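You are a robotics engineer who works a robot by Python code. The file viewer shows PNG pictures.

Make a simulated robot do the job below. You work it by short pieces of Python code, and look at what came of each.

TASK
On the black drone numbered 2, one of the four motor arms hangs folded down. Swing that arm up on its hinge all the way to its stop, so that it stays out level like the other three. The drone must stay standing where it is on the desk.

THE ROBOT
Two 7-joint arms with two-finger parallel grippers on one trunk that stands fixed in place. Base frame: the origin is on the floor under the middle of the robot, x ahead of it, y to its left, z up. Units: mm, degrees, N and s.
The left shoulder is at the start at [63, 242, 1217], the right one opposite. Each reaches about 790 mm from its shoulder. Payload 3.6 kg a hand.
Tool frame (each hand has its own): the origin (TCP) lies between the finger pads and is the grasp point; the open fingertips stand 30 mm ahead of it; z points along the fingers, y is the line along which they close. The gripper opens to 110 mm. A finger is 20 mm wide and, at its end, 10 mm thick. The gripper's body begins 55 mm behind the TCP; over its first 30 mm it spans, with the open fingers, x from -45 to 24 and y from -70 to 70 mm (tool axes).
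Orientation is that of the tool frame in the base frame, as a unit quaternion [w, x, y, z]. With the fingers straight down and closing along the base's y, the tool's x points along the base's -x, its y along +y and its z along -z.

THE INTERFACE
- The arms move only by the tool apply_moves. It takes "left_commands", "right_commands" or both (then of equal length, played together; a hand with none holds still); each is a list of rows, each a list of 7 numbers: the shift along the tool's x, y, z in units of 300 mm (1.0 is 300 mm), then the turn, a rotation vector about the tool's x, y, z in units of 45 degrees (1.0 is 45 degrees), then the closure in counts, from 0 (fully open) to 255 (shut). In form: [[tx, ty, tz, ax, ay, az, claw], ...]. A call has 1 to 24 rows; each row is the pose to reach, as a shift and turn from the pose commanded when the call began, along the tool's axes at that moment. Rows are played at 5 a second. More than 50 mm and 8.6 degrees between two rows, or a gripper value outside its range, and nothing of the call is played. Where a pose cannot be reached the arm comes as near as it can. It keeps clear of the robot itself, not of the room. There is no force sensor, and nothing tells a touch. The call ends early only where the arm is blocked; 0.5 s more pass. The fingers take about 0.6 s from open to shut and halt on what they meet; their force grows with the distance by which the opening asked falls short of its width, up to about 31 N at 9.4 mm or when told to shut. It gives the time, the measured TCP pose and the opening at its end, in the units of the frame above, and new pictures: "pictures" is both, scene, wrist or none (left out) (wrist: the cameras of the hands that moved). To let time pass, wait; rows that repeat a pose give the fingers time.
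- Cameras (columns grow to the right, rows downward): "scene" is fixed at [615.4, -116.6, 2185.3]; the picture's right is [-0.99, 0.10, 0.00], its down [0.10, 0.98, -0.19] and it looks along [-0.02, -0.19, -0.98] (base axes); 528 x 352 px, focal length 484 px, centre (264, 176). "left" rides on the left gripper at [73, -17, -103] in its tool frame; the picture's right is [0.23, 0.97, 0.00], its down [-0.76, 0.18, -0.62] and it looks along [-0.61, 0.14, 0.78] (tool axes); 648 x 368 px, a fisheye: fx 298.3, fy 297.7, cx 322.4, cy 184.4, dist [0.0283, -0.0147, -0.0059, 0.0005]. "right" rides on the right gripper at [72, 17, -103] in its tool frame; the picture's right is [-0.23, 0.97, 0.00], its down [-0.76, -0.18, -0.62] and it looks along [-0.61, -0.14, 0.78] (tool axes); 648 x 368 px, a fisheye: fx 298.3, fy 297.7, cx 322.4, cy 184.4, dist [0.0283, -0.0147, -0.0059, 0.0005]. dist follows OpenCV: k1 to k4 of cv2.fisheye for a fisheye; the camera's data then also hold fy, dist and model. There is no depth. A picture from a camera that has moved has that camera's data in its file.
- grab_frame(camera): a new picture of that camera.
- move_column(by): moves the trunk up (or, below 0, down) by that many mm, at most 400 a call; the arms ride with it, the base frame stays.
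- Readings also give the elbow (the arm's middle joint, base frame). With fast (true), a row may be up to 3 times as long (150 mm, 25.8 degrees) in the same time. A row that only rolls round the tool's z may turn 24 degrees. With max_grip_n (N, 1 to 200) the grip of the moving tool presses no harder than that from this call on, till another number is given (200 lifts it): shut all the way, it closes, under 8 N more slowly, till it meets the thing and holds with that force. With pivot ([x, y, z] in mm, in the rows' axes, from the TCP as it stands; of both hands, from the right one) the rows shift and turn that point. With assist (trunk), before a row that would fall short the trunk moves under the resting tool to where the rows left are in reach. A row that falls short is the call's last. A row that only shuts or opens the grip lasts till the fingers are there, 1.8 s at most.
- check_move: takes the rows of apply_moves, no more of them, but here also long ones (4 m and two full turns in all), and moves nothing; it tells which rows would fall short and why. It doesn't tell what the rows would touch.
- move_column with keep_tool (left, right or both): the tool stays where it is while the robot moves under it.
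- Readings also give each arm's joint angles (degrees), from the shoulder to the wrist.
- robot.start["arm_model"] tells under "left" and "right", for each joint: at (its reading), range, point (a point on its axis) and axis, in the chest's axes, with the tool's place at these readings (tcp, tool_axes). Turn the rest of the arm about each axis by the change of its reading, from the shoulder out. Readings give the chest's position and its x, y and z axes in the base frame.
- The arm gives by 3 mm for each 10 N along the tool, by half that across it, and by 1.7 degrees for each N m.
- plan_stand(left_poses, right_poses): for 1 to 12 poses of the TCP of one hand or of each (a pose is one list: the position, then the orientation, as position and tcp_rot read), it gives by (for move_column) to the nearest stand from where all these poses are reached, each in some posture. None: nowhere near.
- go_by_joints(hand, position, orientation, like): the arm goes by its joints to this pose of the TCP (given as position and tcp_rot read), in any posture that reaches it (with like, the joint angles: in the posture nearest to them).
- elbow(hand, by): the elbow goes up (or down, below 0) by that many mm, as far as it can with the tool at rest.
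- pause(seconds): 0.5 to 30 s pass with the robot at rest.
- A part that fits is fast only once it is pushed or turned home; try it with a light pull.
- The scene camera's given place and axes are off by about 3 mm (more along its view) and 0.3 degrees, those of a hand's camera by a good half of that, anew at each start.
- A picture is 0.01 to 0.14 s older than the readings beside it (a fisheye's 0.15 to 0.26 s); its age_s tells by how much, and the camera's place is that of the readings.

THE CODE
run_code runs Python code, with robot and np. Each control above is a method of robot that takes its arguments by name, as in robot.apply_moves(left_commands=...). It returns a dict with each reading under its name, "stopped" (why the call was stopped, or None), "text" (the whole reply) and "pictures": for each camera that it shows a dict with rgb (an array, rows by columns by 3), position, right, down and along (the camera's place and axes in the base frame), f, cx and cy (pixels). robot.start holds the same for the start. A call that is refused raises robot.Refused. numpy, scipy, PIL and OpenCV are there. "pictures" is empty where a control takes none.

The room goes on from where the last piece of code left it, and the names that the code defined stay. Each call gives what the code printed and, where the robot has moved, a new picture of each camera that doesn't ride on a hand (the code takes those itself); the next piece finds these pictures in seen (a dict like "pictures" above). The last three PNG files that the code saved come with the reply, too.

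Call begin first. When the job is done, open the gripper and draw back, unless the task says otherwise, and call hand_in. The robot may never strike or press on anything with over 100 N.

Request:
begin()

```text
The code runs in /workdir/runs/start0.
t: 0.0
left_position: [348.4, -15.2, 1208.6]
left_tcp_rot: [-0.001, -0.002, 1.0, -0.001]
left_opening: 109.8
left_joint angles: [129.3, 11.0, -89.9, 101.6, -92.6, 109.2, -124.5]
left_elbow: [325.8, 270.6, 1385.1]
right_position: [283.2, -376.9, 1200.6]
right_tcp_rot: [0.0, 0.0, 1.0, 0.0]
right_opening: 109.9
right_joint angles: [29.1, 132.9, -7.2, 129.4, 161.8, -95.6, 52.7]
right_elbow: [13.3, -474.6, 1422.5]
trunk travel left (down, up): [-333.0, 430.0]
chest position: [43.4, 0.1, 1219.8]
chest axes: [[0.9928, 0.0004, -0.1199], [-0.0004, 1.0, 0.0002], [0.1199, -0.0001, 0.9928]]
at 0 s; pictures: scene
```

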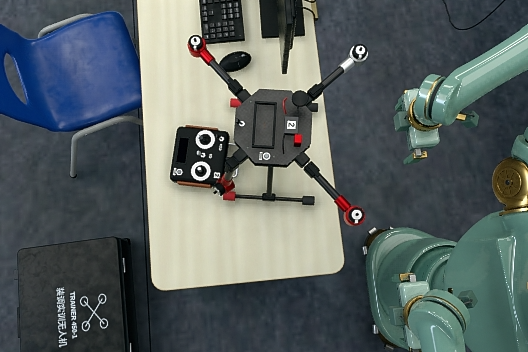

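```python
from PIL import Image
import cv2
print(robot.start.keys())
print(robot.start['arm_model'])
s=robot.grab_frame(camera='scene')
p=s['pictures']['scene']
print({k:v for k,v in p.items() if k!='rgb'})
im=Image.fromarray(p['rgb']).crop((150,10,390,250)).resize((1200,1200),Image.LANCZOS); im.save('sc.png')
for c in ['left','right']:
    r=robot.grab_frame(camera=c)['pictures'][c]
    print({k:v for k,v in r.items() if k!='rgb'})
    Image.fromarray(r['rgb']).resize((1296,736),Image.LANCZOS).save(c+'.png')
```

```text
dict_keys(['stopped', 'text', 't', 'left_position', 'left_tcp_rot', 'left_opening', 'left_joint angles', 'left_elbow', 'right_position', 'right_tcp_rot', 'right_opening', 'right_joint angles', 'right_elbow', 'trunk travel left (down, up)', 'chest position', 'chest axes', 'pictures', 'arm_model'])
{'left': {'at': [129.31, 11.04, -89.89, 101.61, -92.64, 109.2, -124.47], 'range': [[-66.0, 170.0], [-23.0, 147.0], [-147.0, 147.0], [2.0, 144.0], [-164.0, 164.0], [-164.0, 164.0], [-172.0, 172.0]], 'point': [[19.5, 173.9, 0.2], [19.5, 241.9, 0.2], [90.6, 259.9, 58.4], [260.7, 273.1, 197.8], [282.4, 180.6, 215.9], [280.7, -15.2, 215.0], [287.2, -15.2, 160.4]], 'axis': [[0.0, -1.0, 0.0002], [-0.6338, 0.0001, 0.7735], [-0.7592, -0.1916, -0.622], [0.6341, -0.002, -0.7733], [0.0088, 1.0, 0.0046], [0.6479, 0.4918, 0.5817], [-0.1194, 0.0, 0.9929]], 'slides': [False, False, False, False, False, False, False], 'tcp': [303.4, -15.2, 26.3], 'tool_axes': [[-0.9929, -0.0024, -0.1194], [-0.0024, 1.0, -0.0003], [0.1194, 0.0, -0.9929]]}, 'right': {'at': [29.07, 132.92, -7.24, 129.42, 161.78, -95.61, 52.7], 'range': [[-66.0, 170.0], [-23.0, 147.0], [-147.0, 147.0], [2.0, 144.0], [-164.0, 164.0], [-164.0, 164.0], [-172.0, 172.0]], 'point': [[19.5, -173.5, 0.2], [19.5, -241.5, 0.3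], [-11.5, -310.0, 56.0], [-57.2, -472.4, 197.7], [36.5, -453.8, 212.3], [215.6, -375.7, 199.0], [222.2, -375.8, 144.4]], 'axis': [[0.0, -1.0, 0.0002], [-0.8739, -0.0001, -0.4862], [-0.3311, -0.7322, 0.5952], [-0.243, 0.6757, 0.696], [0.9146, 0.3987, -0.0677], [0.7448, -0.5242, -0.4128], [0.1204, -0.0012, -0.9927]], 'slides': [False, False, False, False, False, False, False], 'tcp': [238.5, -375.9, 10.4], 'tool_axes': [[-0.9927, -0.0017, -0.1204], [-0.0015, 1.0, -0.0014], [0.1204, -0.0012, -0.9927]]}}
{'position': array([ 615.4, -116.6, 2185.3]), 'right': array([-0.995 ,  0.1002,  0.    ]), 'down': array([ 0.0985,  0.9772, -0.188 ]), 'along': array([-0.0188, -0.1871, -0.9822]), 'f': 483.6, 'cx': 264.0, 'cy': 176.0, 'age_s': 0.046}
{'position': array([ 274.1,  -31.9, 1312.8]), 'right': array([-0.2298,  0.9732,  0.0012]), 'down': array([0.7626, 0.1793, 0.6216]), 'along': array([ 0.6047,  0.1438, -0.7834]), 'f': 298.3, 'cx': 322.4, 'cy': 184.4, 'fy': 297.7, 'dist': array([ 0.0283, -0.0147, -0.0059,  0.0005]), 'model': 'fisheye', 'age_s': 0.213}
{'position': array([ 209.8, -359.5, 1302.3]), 'right': array([ 2.246e-01,  9.744e-01, -7.000e-04]), 'down': array([ 0.7619, -0.1752,  0.6236]), 'along': array([ 0.6075, -0.1406, -0.7818]), 'f': 298.3, 'cx': 322.4, 'cy': 184.4, 'fy': 297.7, 'dist': array([ 0.0283, -0.0147, -0.0059,  0.0005]), 'model': 'fisheye', 'age_s': 0.19}
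at 0 s; pictures: sc.png, left.png, right.png
```

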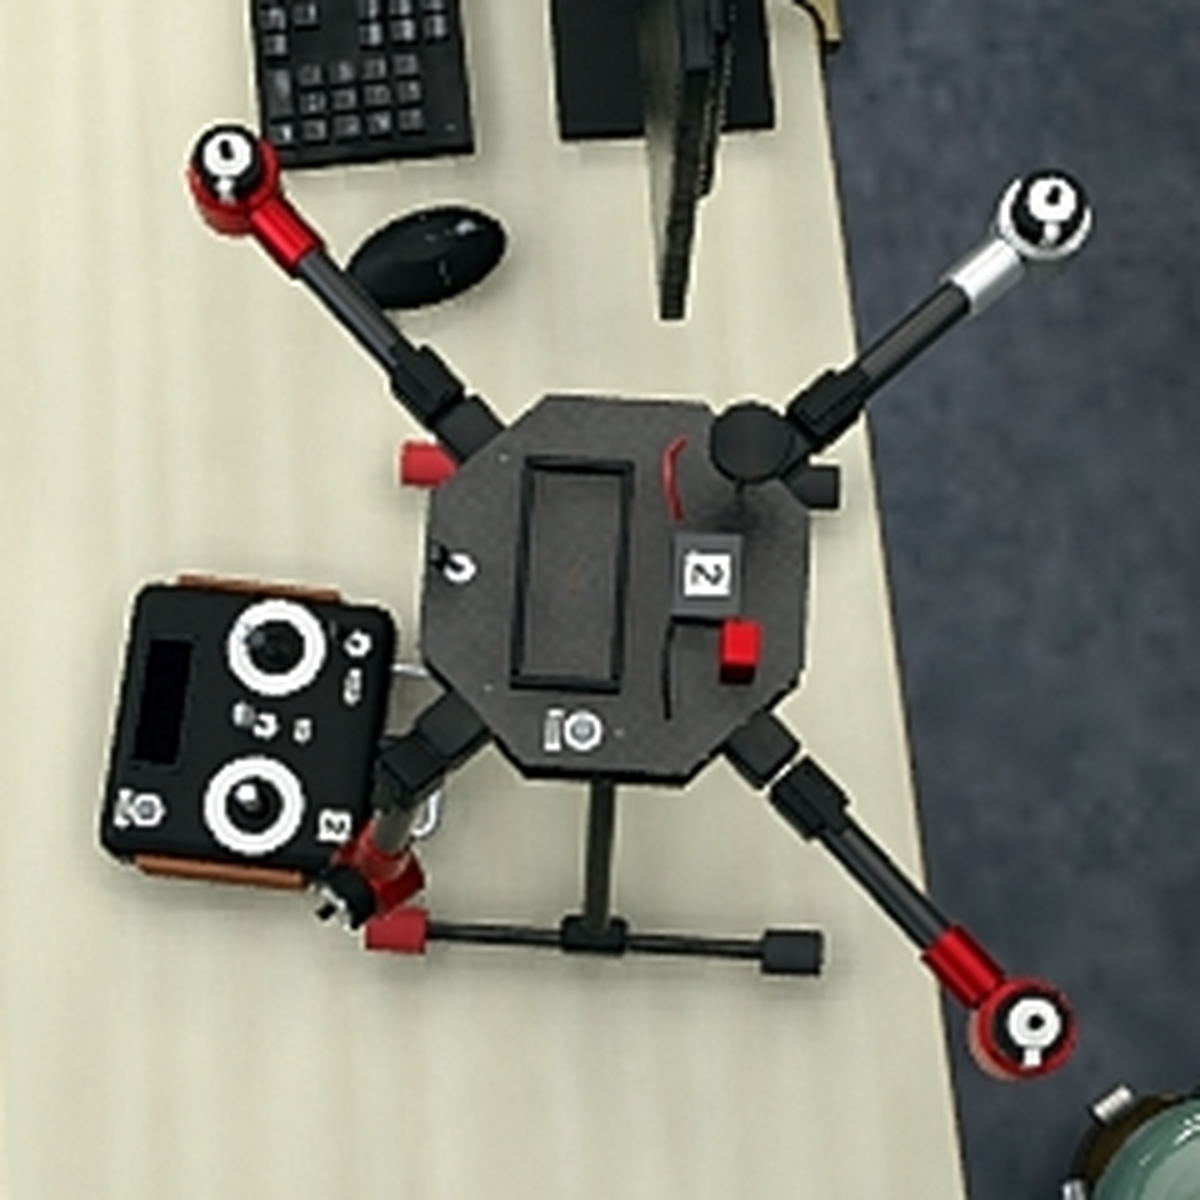

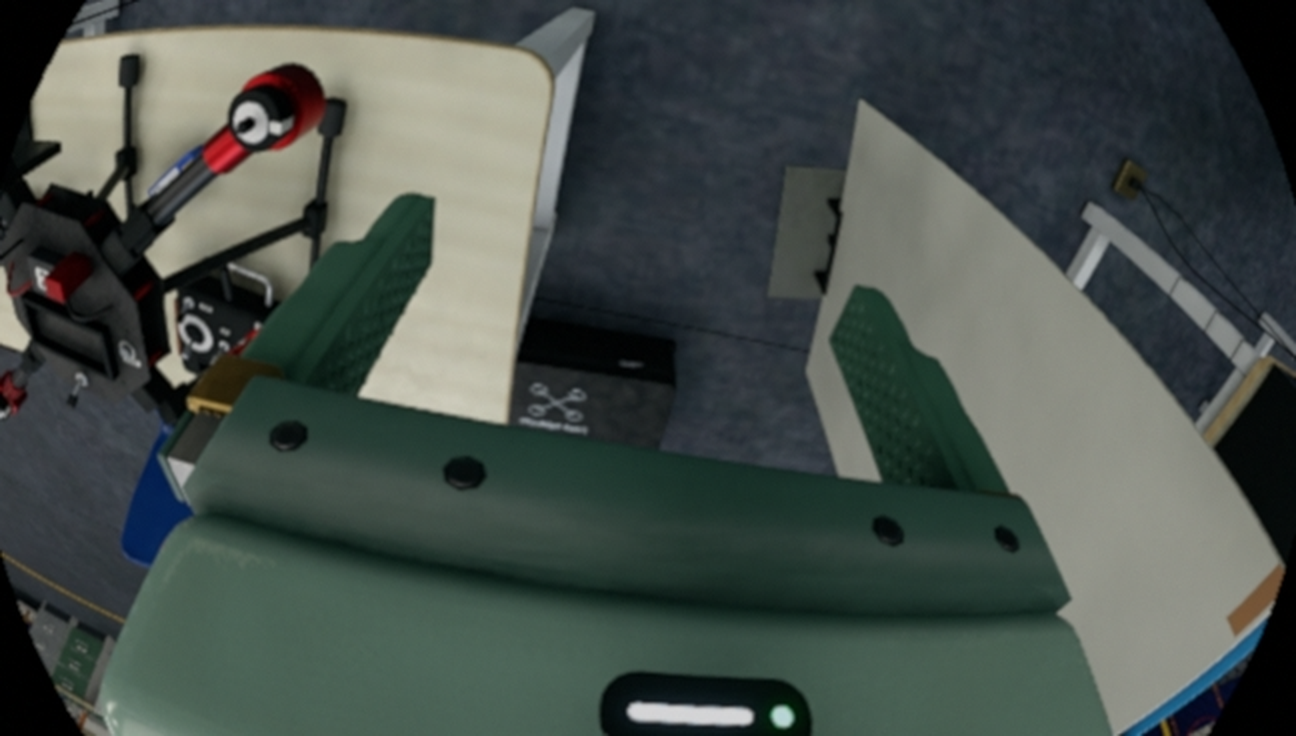

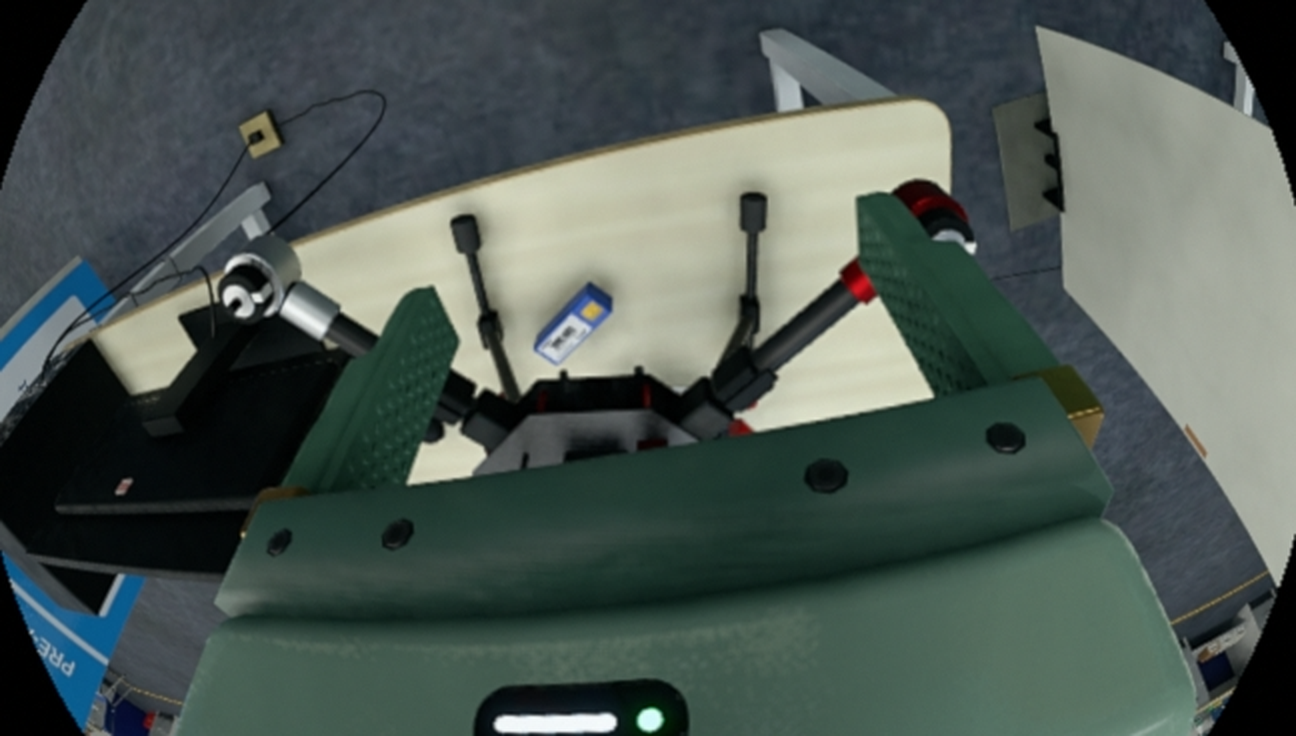

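```python
from scipy.spatial.transform import Rotation as Rot
np.set_printoptions(precision=1,suppress=True)
def ray(p,u,v):
    if p.get('model')=='fisheye':
        x=(u-p['cx'])/p['f']; y=(v-p['cy'])/p['fy']
        td=np.hypot(x,y); k=p['dist']; th=td
        for i in range(30):
            th=td/(1+k[0]*th**2+k[1]*th**4+k[2]*th**6+k[3]*th**8)
        s=np.sin(th)/max(td,1e-9)
        d=x*s*p['right']+y*s*p['down']+np.cos(th)*p['along']
    else:
        d=(u-p['cx'])/p['f']*p['right']+(v-p['cy'])/p['f']*p['down']+p['along']
    return np.array(p['position'],float),d/np.linalg.norm(d)
def proj(p,X):
    d=np.array(X,float)-p['position']; x,y,z=d@p['right'],d@p['down'],d@p['along']
    if p.get('model')=='fisheye':
        r=np.hypot(x,y); th=np.arctan2(r,z); k=p['dist']
        td=th*(1+k[0]*th**2+k[1]*th**4+k[2]*th**6+k[3]*th**8)
        return np.array([p['cx']+p['f']*td*x/r,p['cy']+p['fy']*td*y/r])
    return np.array([p['cx']+p['f']*x/z,p['cy']+p['f']*y/z])
def tri(*obs):
    A=np.zeros((3,3));b=np.zeros(3);R=[]
    for p,u,v in obs:
        o,d=ray(p,u,v);M=np.eye(3)-np.outer(d,d);A+=M;b+=M@o;R.append((o,M))
    X=np.linalg.solve(A,b)
    return X,[round(float(np.linalg.norm(M@(X-o))),1) for o,M in R]
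def onz(p,u,v,z):
    o,d=ray(p,u,v);return o+d*(z-o[2])/d[2]
S0=p
L0=robot.grab_frame(camera='left')['pictures']['left']
R0=robot.grab_frame(camera='right')['pictures']['right']
def sc(u,v): return (S0,150+u/5-0.5,10+v/5-0.5)
def h(P,u,v,k=2): return (P,u/k-0.5,v/k-0.5)
print('near left motor',tri(sc(1037,1022),h(L0,243,125)))
print('near right motor',tri(sc(1053,195),h(R0,232,300)))
print('foot left near',tri(sc(792,952),h(L0,333,117),h(R0,754,212)))
print('foot right near',tri(h(L0,129,70),h(R0,465,232)))
print('T left',tri(sc(595,935),h(L0,315,217),h(R0,750,312)))
print('red box',tri(sc(740,645),h(L0,55,285)))
print('logo',tri(sc(582,730),h(L0,128,352)))
print('desk corner', tri((S0,340,270),h(L0,545,58),h(R0,938,106)))
```

```text
near left motor (array([ 378.9, -224.6, 1033.5]), [3.7, 3.7])
near right motor (array([ 311.6, -647.2, 1027. ]), [3.6, 3.6])
foot left near (array([ 463.3, -307. ,  753.9]), [3.4, 2.9, 0.9])
foot right near (array([ 415.4, -597.8,  756.6]), [0.1, 0.1])
T left (array([ 579. , -328. ,  758.2]), [3.4, 3.5, 0.1])
red box (array([ 500.6, -419.3, 1050.1]), [3.6, 3.6])
logo (array([ 581.8, -391.7, 1017.4]), [2.1, 2.1])
desk corner (array([386.9, -97. , 725.6]), [8.6, 10.3, 2.3])
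at 0 s; pictures: none, as the robot has not moved
```

```python
for n,(u,v,z) in dict(mNL=(1037,1022,1033),mNR=(1053,195,1033),mFR=(228,150,1033),hingeNL=(785,770,1000),hingeFR=(450,405,1000),hingeNR=(800,430,1000),hingeFL=(420,755,1000),foldmotor=(330,908,830),gps=(752,440,1120),ctr=(615,590,1018),footFL=(395,932,755),rc1=(105,850,790),rc2=(140,590,790),mon=(672,318,1150)).items():
    print(n,onz(*sc(u,v),z))
def q_from(z,y):
    z=np.array(z,float);z/=np.linalg.norm(z);y=np.array(y,float);y-=z*(y@z);y/=np.linalg.norm(y);x=np.cross(y,z)
    q=Rot.from_matrix(np.c_[x,y,z]).as_quat();return [q[3],q[0],q[1],q[2]]
for hand in ['left','right']:
  for pos in [[700,-330,900],[760,-270,1000],[600,-200,950],[560,-400,1030]]:
    for z,y in [((0,0,-1),(0,1,0)),((1,-1,0),(1,1,0)),((1,-1,-1),(1,1,0)),((1,0,-1),(0,1,0))]:
        r=robot.plan_stand(**{hand+'_poses':[pos+q_from(z,y)]})
        print(hand,pos,z,r['text'][:200].replace('\n',' | '))
```

```text
mNL [ 381.7 -222.1 1033. ]
mNR [ 315.8 -641.5 1033. ]
mFR [ 733.4 -708.4 1033. ]
hingeNL [ 483.5 -363.5 1000. ]
hingeFR [ 633.1 -572.4 1000. ]
hingeNR [ 454.8 -540.8 1000. ]
hingeFL [ 664.9 -389.5 1000. ]
foldmotor [ 730.7 -345.2  830. ]
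gps [ 493.8 -495.3 1120. ]
ctr [ 559.5 -459.9 1018. ]
footFL [ 699.6 -339.5  755. ]
rc1 [ 862.6 -399.5  790. ]
rc2 [ 831.6 -555.5  790. ]
mon [ 526.7 -546.1 1150. ]
left [700, -330, 900] (0, 0, -1) by: None
left [700, -330, 900] (1, -1, 0) by: None
left [700, -330, 900] (1, -1, -1) by: None
left [700, -330, 900] (1, 0, -1) by: None
left [760, -270, 1000] (0, 0, -1) by: None
left [760, -270, 1000] (1, -1, 0) by: None
left [760, -270, 1000] (1, -1, -1) by: None
left [760, -270, 1000] (1, 0, -1) by: None
left [600, -200, 950] (0, 0, -1) by: None
left [600, -200, 950] (1, -1, 0) by: -200.0
left [600, -200, 950] (1, -1, -1) by: -200.0
left [600, -200, 950] (1, 0, -1) by: None
left [560, -400, 1030] (0, 0, -1) by: None
left [560, -400, 1030] (1, -1, 0) by: None
left [560, -400, 1030] (1, -1, -1) by: None
left [560, -400, 1030] (1, 0, -1) by: None
right [700, -330, 900] (0, 0, -1) by: -300.0
right [700, -330, 900] (1, -1, 0) by: -200.0
right [700, -330, 900] (1, -1, -1) by: -200.0
right [700, -330, 900] (1, 0, -1) by: -100.0
right [760, -270, 1000] (0, 0, -1) by: None
right [760, -270, 1000] (1, -1, 0) by: -300.0
right [760, -270, 1000] (1, -1, -1) by: -300.0
right [760, -270, 1000] (1, 0, -1) by: -300.0
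right [600, -200, 950] (0, 0, -1) by: -200.0
right [600, -200, 950] (1, -1, 0) by: -100.0
right [600, -200, 950] (1, -1, -1) by: 0.0
right [600, -200, 950] (1, 0, -1) by: 0.0
right [560, -400, 1030] (0, 0, -1) by: -200.0
right [560, -400, 1030] (1, -1, 0) by: 0.0
right [560, -400, 1030] (1, -1, -1) by: 0.0
right [560, -400, 1030] (1, 0, -1) by: 0.0
at 0 s; pictures: scene
```

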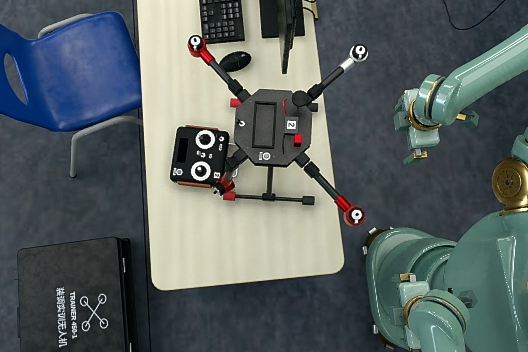

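```python
ST={'last':robot.start}
GRIP={'left':0,'right':0}
def Rq(q): return Rot.from_quat([q[1],q[2],q[3],q[0]])
def qR(R):
    q=R.as_quat(); return [float(q[3]),float(q[0]),float(q[1]),float(q[2])]
def pose(hd):
    r=ST['last']; return np.array(r[hd+'_position'],float),Rq(r[hd+'_tcp_rot'])
def Rzy(z,y): return Rq(q_from(z,y))
def Rzx(z,x): return Rzy(z,np.cross(z,x))
def mkrows(hd,poses,grip=None,base=None):
    p0,R0_=base or pose(hd); g=GRIP[hd] if grip is None else grip
    return [list(map(float,np.r_[R0_.inv().apply(np.array(p)-p0)/300,np.degrees((R0_.inv()*R).as_rotvec())/45]))+[g] for p,R in poses]
def interp(a,b,step=30,ang=6):
    rv=(a[1].inv()*b[1]).as_rotvec()
    n=max(1,int(np.ceil(max(np.linalg.norm(np.array(b[0])-a[0])/step,np.degrees(np.linalg.norm(rv))/ang))))
    return [(a[0]+(np.array(b[0])-a[0])*i/n,a[1]*Rot.from_rotvec(rv*i/n)) for i in range(1,n+1)]
def show(r,hds=('left','right')):
    print('t',r['t'],'stopped',r['stopped'])
    for hd in hds:
        M=Rq(r[hd+'_tcp_rot']).as_matrix()
        print(hd,r[hd+'_position'],'z',np.round(M[:,2],2).tolist(),'x',np.round(M[:,0],2).tolist(),'open',r[hd+'_opening'],'elbow',r[hd+'_elbow'],'q',r[hd+'_joint angles'])
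    print('chest',r['chest position'],r['chest axes'][0],r['trunk travel left (down, up)'])
def chk(hd,p,R):
    rows=mkrows(hd,interp(pose(hd),(np.array(p,float),R),45,8)[:24] if False else [(p,R)])
    r=robot.check_move(**{hd+'_commands':rows}); print(r['text']); return r
def goto(hd,p,R=None,step=30,ang=6,**kw):
    a=pose(hd); R=a[1] if R is None else R
    ps=interp(a,(np.array(p,float),R),step,ang)
    for i in range(0,len(ps),24):
        r=robot.apply_moves(**{hd+'_commands':mkrows(hd,ps[i:i+24])},**kw); ST['last']=r
        if r['stopped']: print(r['text']); break
    show(r,[hd]); return r
PICS={}
def snap(c,name,k=2,save=True):
    P=robot.grab_frame(camera=c)['pictures'][c]; PICS[name]=P
    H,W=P['rgb'].shape[:2]
    if save: Image.fromarray(P['rgb']).resize((W*k,H*k),Image.LANCZOS).save(name+'.png')
    return P
def crop(name,box,k=5,gamma=1.0,out=None):
    a=PICS[name]['rgb'].astype(float)/255
    Image.fromarray((a**gamma*255).astype(np.uint8)).crop(box).resize(((box[2]-box[0])*k,(box[3]-box[1])*k),Image.LANCZOS).save((out or name+'_c')+'.png')
PICS['S0']=S0
Rl=Rzx((0.38,-0.5,-0.78),(-0.6,0.8,-0.5))
chk('left',[520,-90,1100],Rl)
```

```text
every row is in reach
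at 0 s; pictures: scene
```

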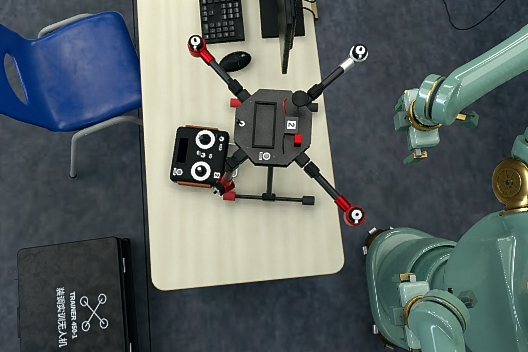

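```python
r=goto('left',[520,-90,1110],Rl)
robot.pause(seconds=0.5)
snap('left','L1')
```

```text
t 2.9 stopped None
left [519.0, -90.6, 1110.7] z [0.38, -0.5, -0.78] x [-0.47, 0.62, -0.63] open 109.8 elbow [369.8, 282.6, 1274.3] q [108.4, 12.9, -96.4, 93.7, -116.6, 60.7, -161.6]
chest [43.2, -0.0, 1219.9] [0.9928, 0.0, -0.1197] [-333.0, 430.0]
at 3 s; pictures: scene, L1.png
```

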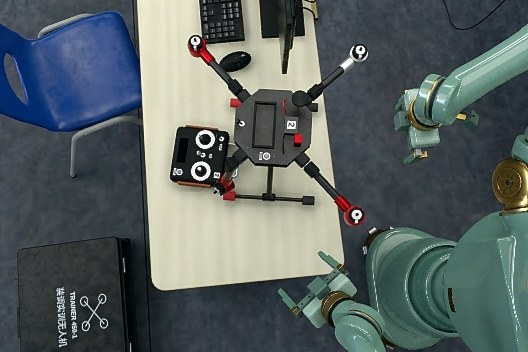

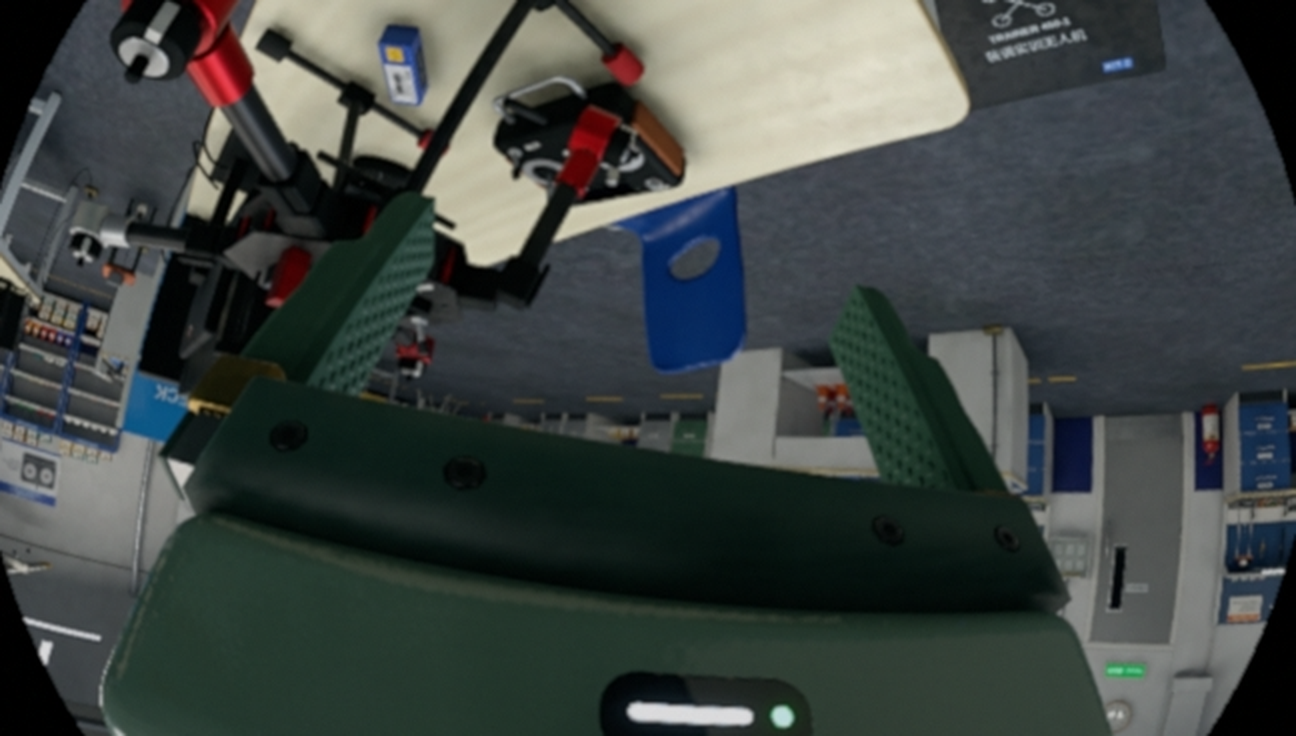

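```python
Rl2=Rzx((0.42,-0.66,-0.62),(-0.5,0.8,-0.9))
r=chk('left',[560,-150,1010],Rl2)
r=chk('left',[540,-130,1030],Rl2)
```

```text
every row is in reach
every row is in reach
at 3 s; pictures: scene
```

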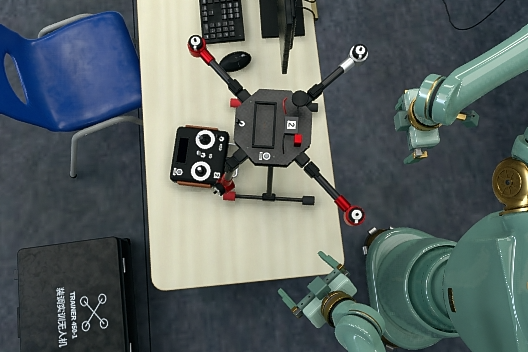

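```python
r=goto('left',[570,-150,1000],Rl2)
robot.pause(seconds=0.5)
P=snap('left','L2')
Image.fromarray((((P['rgb']/255.)**0.6)*255).astype(np.uint8)).crop((130,0,410,200)).resize((1400,1000),Image.LANCZOS).save('L2c.png')
```

```text
t 4.9 stopped None
left [571.0, -151.8, 999.8] z [0.42, -0.66, -0.62] x [-0.33, 0.53, -0.78] open 109.8 elbow [372.5, 231.2, 1185.5] q [92.2, 3.2, -102.4, 73.9, -123.1, 32.1, -158.6]
chest [43.3, 0.3, 1219.6] [0.9928, 0.0, -0.1199] [-333.0, 430.0]
at 5 s; pictures: scene, L2.png, L2c.png
```

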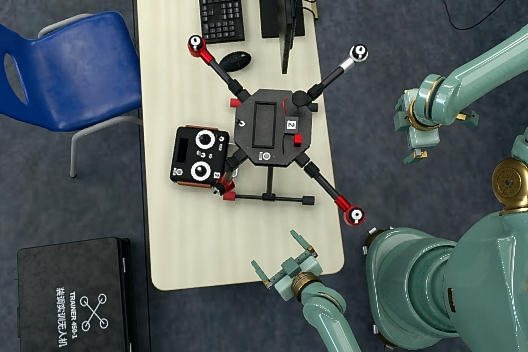

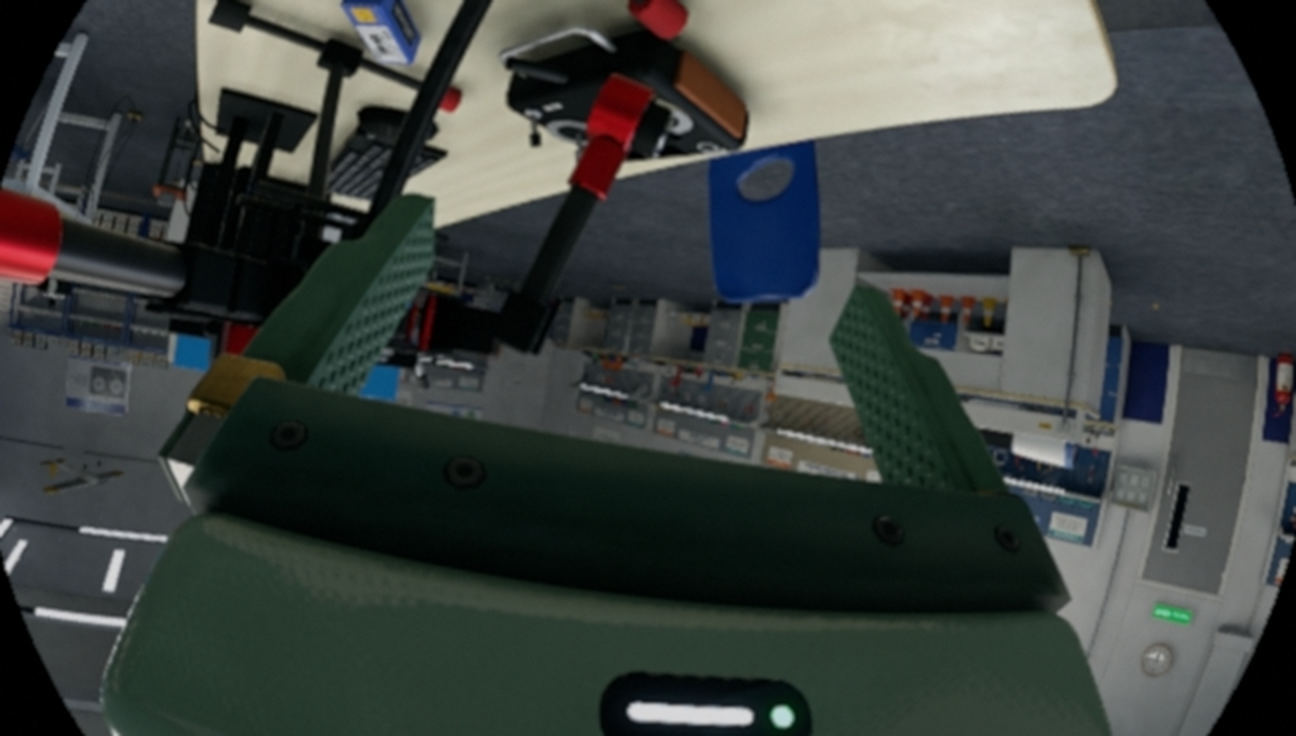

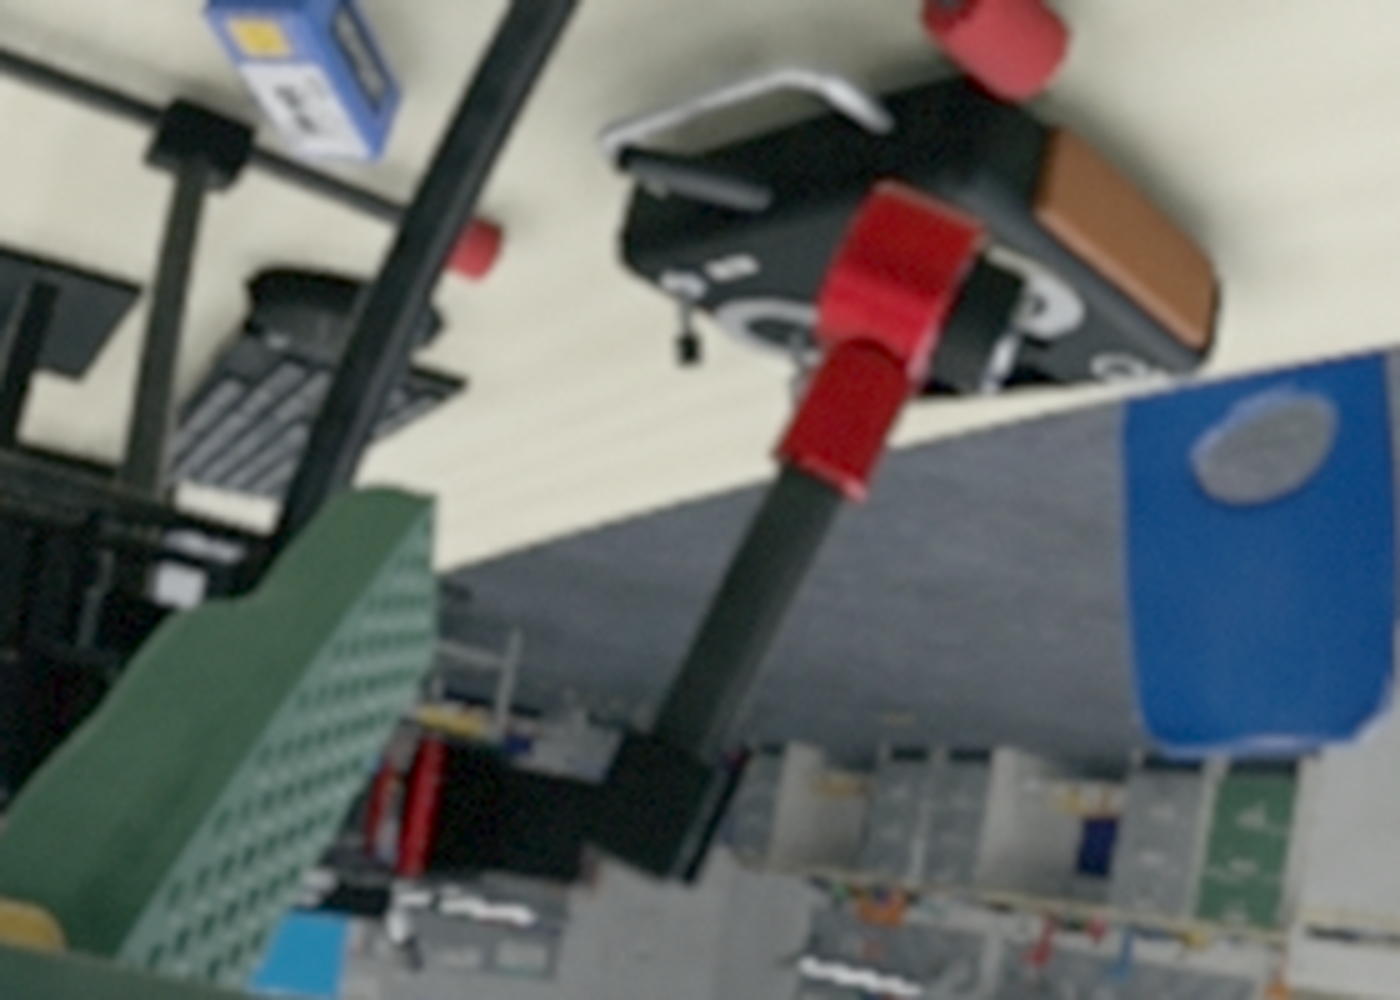

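```python
C=np.array([557.5,-465.3,0]); az=np.radians(36.1)
U=np.array([np.cos(az),np.sin(az),0]); N=np.array([-np.sin(az),np.cos(az),0]); Z=np.array([0,0,1.])
def projN(p,X):
    d=X-p['position']; x,y,z=d@p['right'],d@p['down'],d@p['along']
    if p.get('model')=='fisheye':
        r=np.hypot(x,y); th=np.arctan2(r,z); k=p['dist']
        td=th*(1+k[0]*th**2+k[1]*th**4+k[2]*th**6+k[3]*th**8)
        return p['cx']+p['f']*td*x/r,p['cy']+p['fy']*td*y/r
    return p['cx']+p['f']*x/z,p['cy']+p['f']*y/z
def rect(P,O,A,B,ar,br,k=4,g=0.6,grid=20):
    a=np.arange(ar[0],ar[1],1/k); b=np.arange(br[1],br[0],-1/k)
    aa,bb=np.meshgrid(a,b); X=O+aa[...,None]*A+bb[...,None]*B
    u,v=projN(P,X)
    im=cv2.remap(P['rgb'],u.astype(np.float32),v.astype(np.float32),cv2.INTER_CUBIC)
    im=(((im/255.)**g)*255).astype(np.uint8); ov=im.copy()
    for x in range(int(np.ceil(ar[0]/grid))*grid,int(ar[1]),grid):
        c=int((x-ar[0])*k); cv2.line(ov,(c,0),(c,im.shape[0]),(255,255,0),1); cv2.putText(im,str(x),(c+2,12),0,0.4,(0,255,255),1);cv2.putText(ov,str(x),(c+2,12),0,0.4,(0,255,255),1)
    for y in range(int(np.ceil(br[0]/grid))*grid,int(br[1]),grid):
        c=int((br[1]-y)*k); cv2.line(ov,(0,c),(im.shape[1],c),(255,255,0),1); cv2.putText(im,str(y),(2,c-2),0,0.4,(0,255,255),1);cv2.putText(ov,str(y),(2,c-2),0,0.4,(0,255,255),1)
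    return cv2.addWeighted(im,0.7,ov,0.3,0)
Image.fromarray(np.hstack([rect(PICS[n],C,U,Z,(70,270),(770,1050)) for n in ['L1','L2']])).save('rect.png')
L1=PICS['L1'];L2=PICS['L2']
def c2(u,v): return (L2,130+(u+.5)/5-.5,(v+.5)/5-.5)
print('collar top',tri(c2(820,473),h(L1,572,186),sc(378,843)))
print('collar top',tri(c2(820,473),h(L1,572,186)))
print('block',tri(c2(668,752),h(L1,527,267)))
```

```text
collar top (array([ 690.9, -370.7,  895. ]), [2.9, 3.9, 6.5])
collar top (array([ 684.4, -366.7,  898.1]), [0.7, 0.7])
block (array([ 669.2, -385.5,  974.5]), [0.7, 0.7])
at 5 s; pictures: rect.png
```

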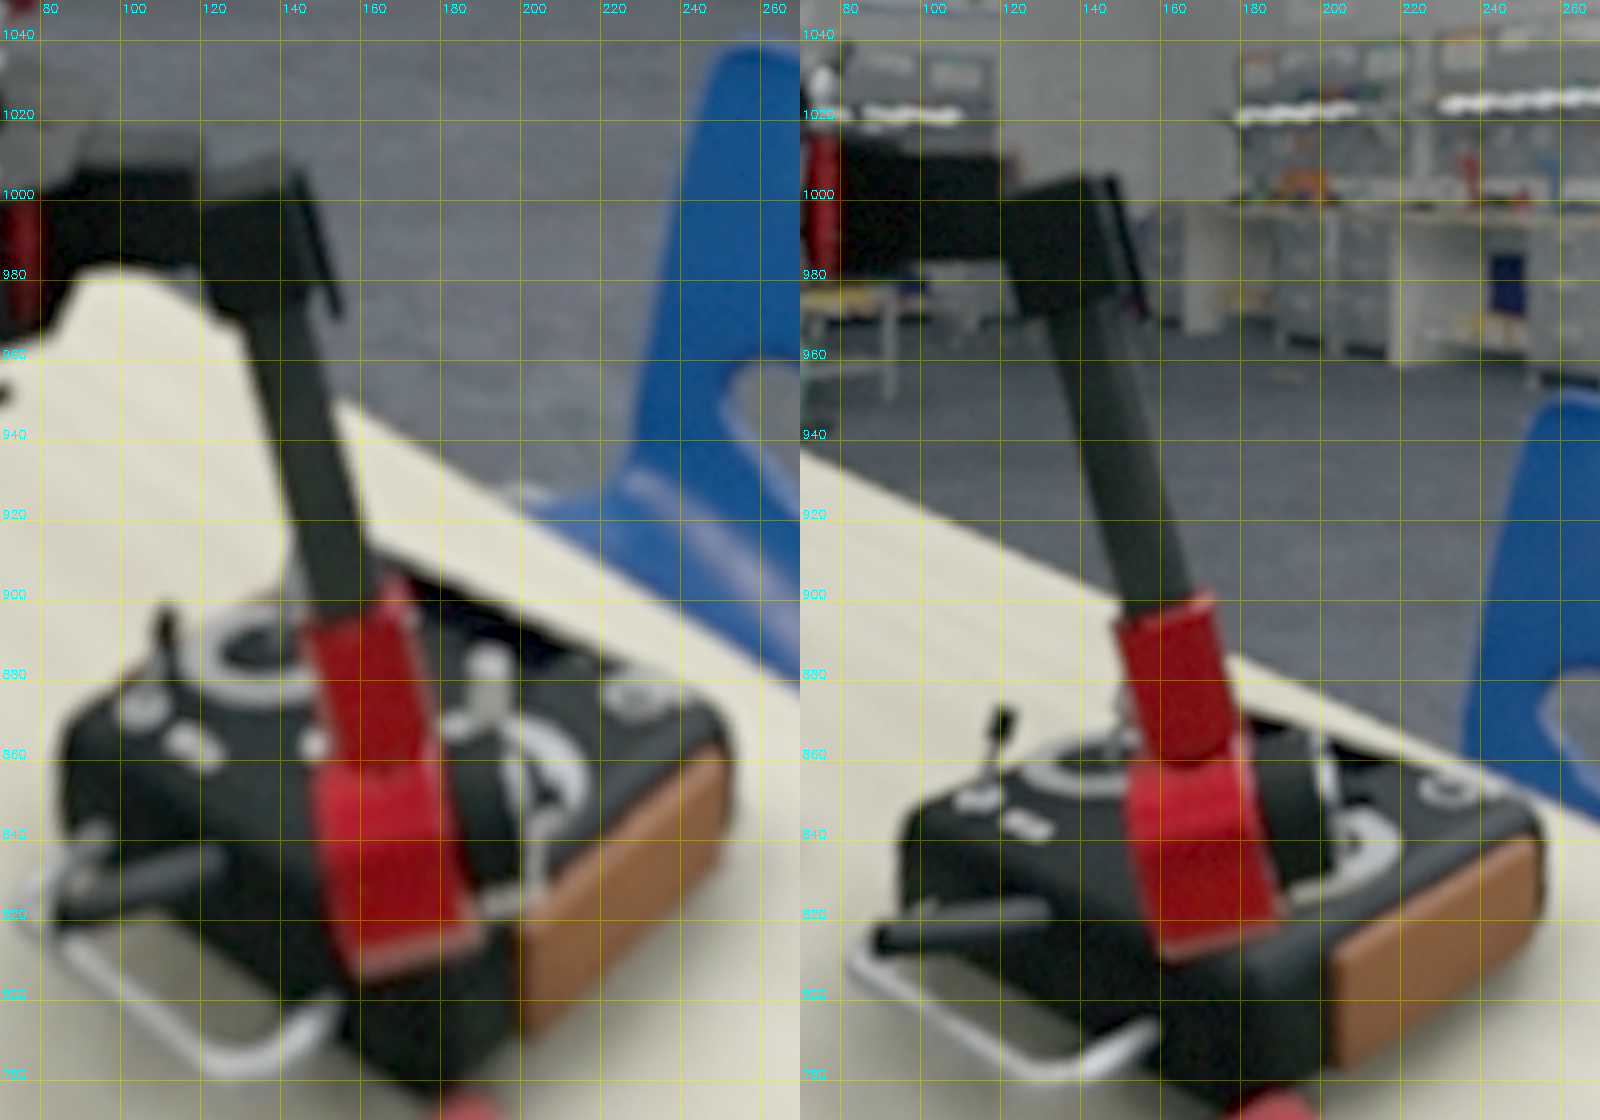

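```python
PICS['L0']=L0;PICS['R0']=R0
ims=[rect(PICS[n],C,N,Z,(60,340),(950,1070),k=4) for n in ['L0','L1','R0']]
Image.fromarray(np.vstack(ims)).save('rect.png')
# leg plane
A=np.array([np.cos(az+np.pi/4),np.sin(az+np.pi/4),0])
ims=[rect(PICS[n],C,A,Z,(0,200),(730,1010),k=3) for n in ['L0','L1','R0']]
Image.fromarray(np.hstack(ims)).save('leg.png')
Image.fromarray(rect(S0,C+Z*1005,U,N,(-340,340),(-340,340),k=2,g=0.8,grid=40)).save('top.png')
```

```text
at 5 s; pictures: rect.png, leg.png, top.png
```

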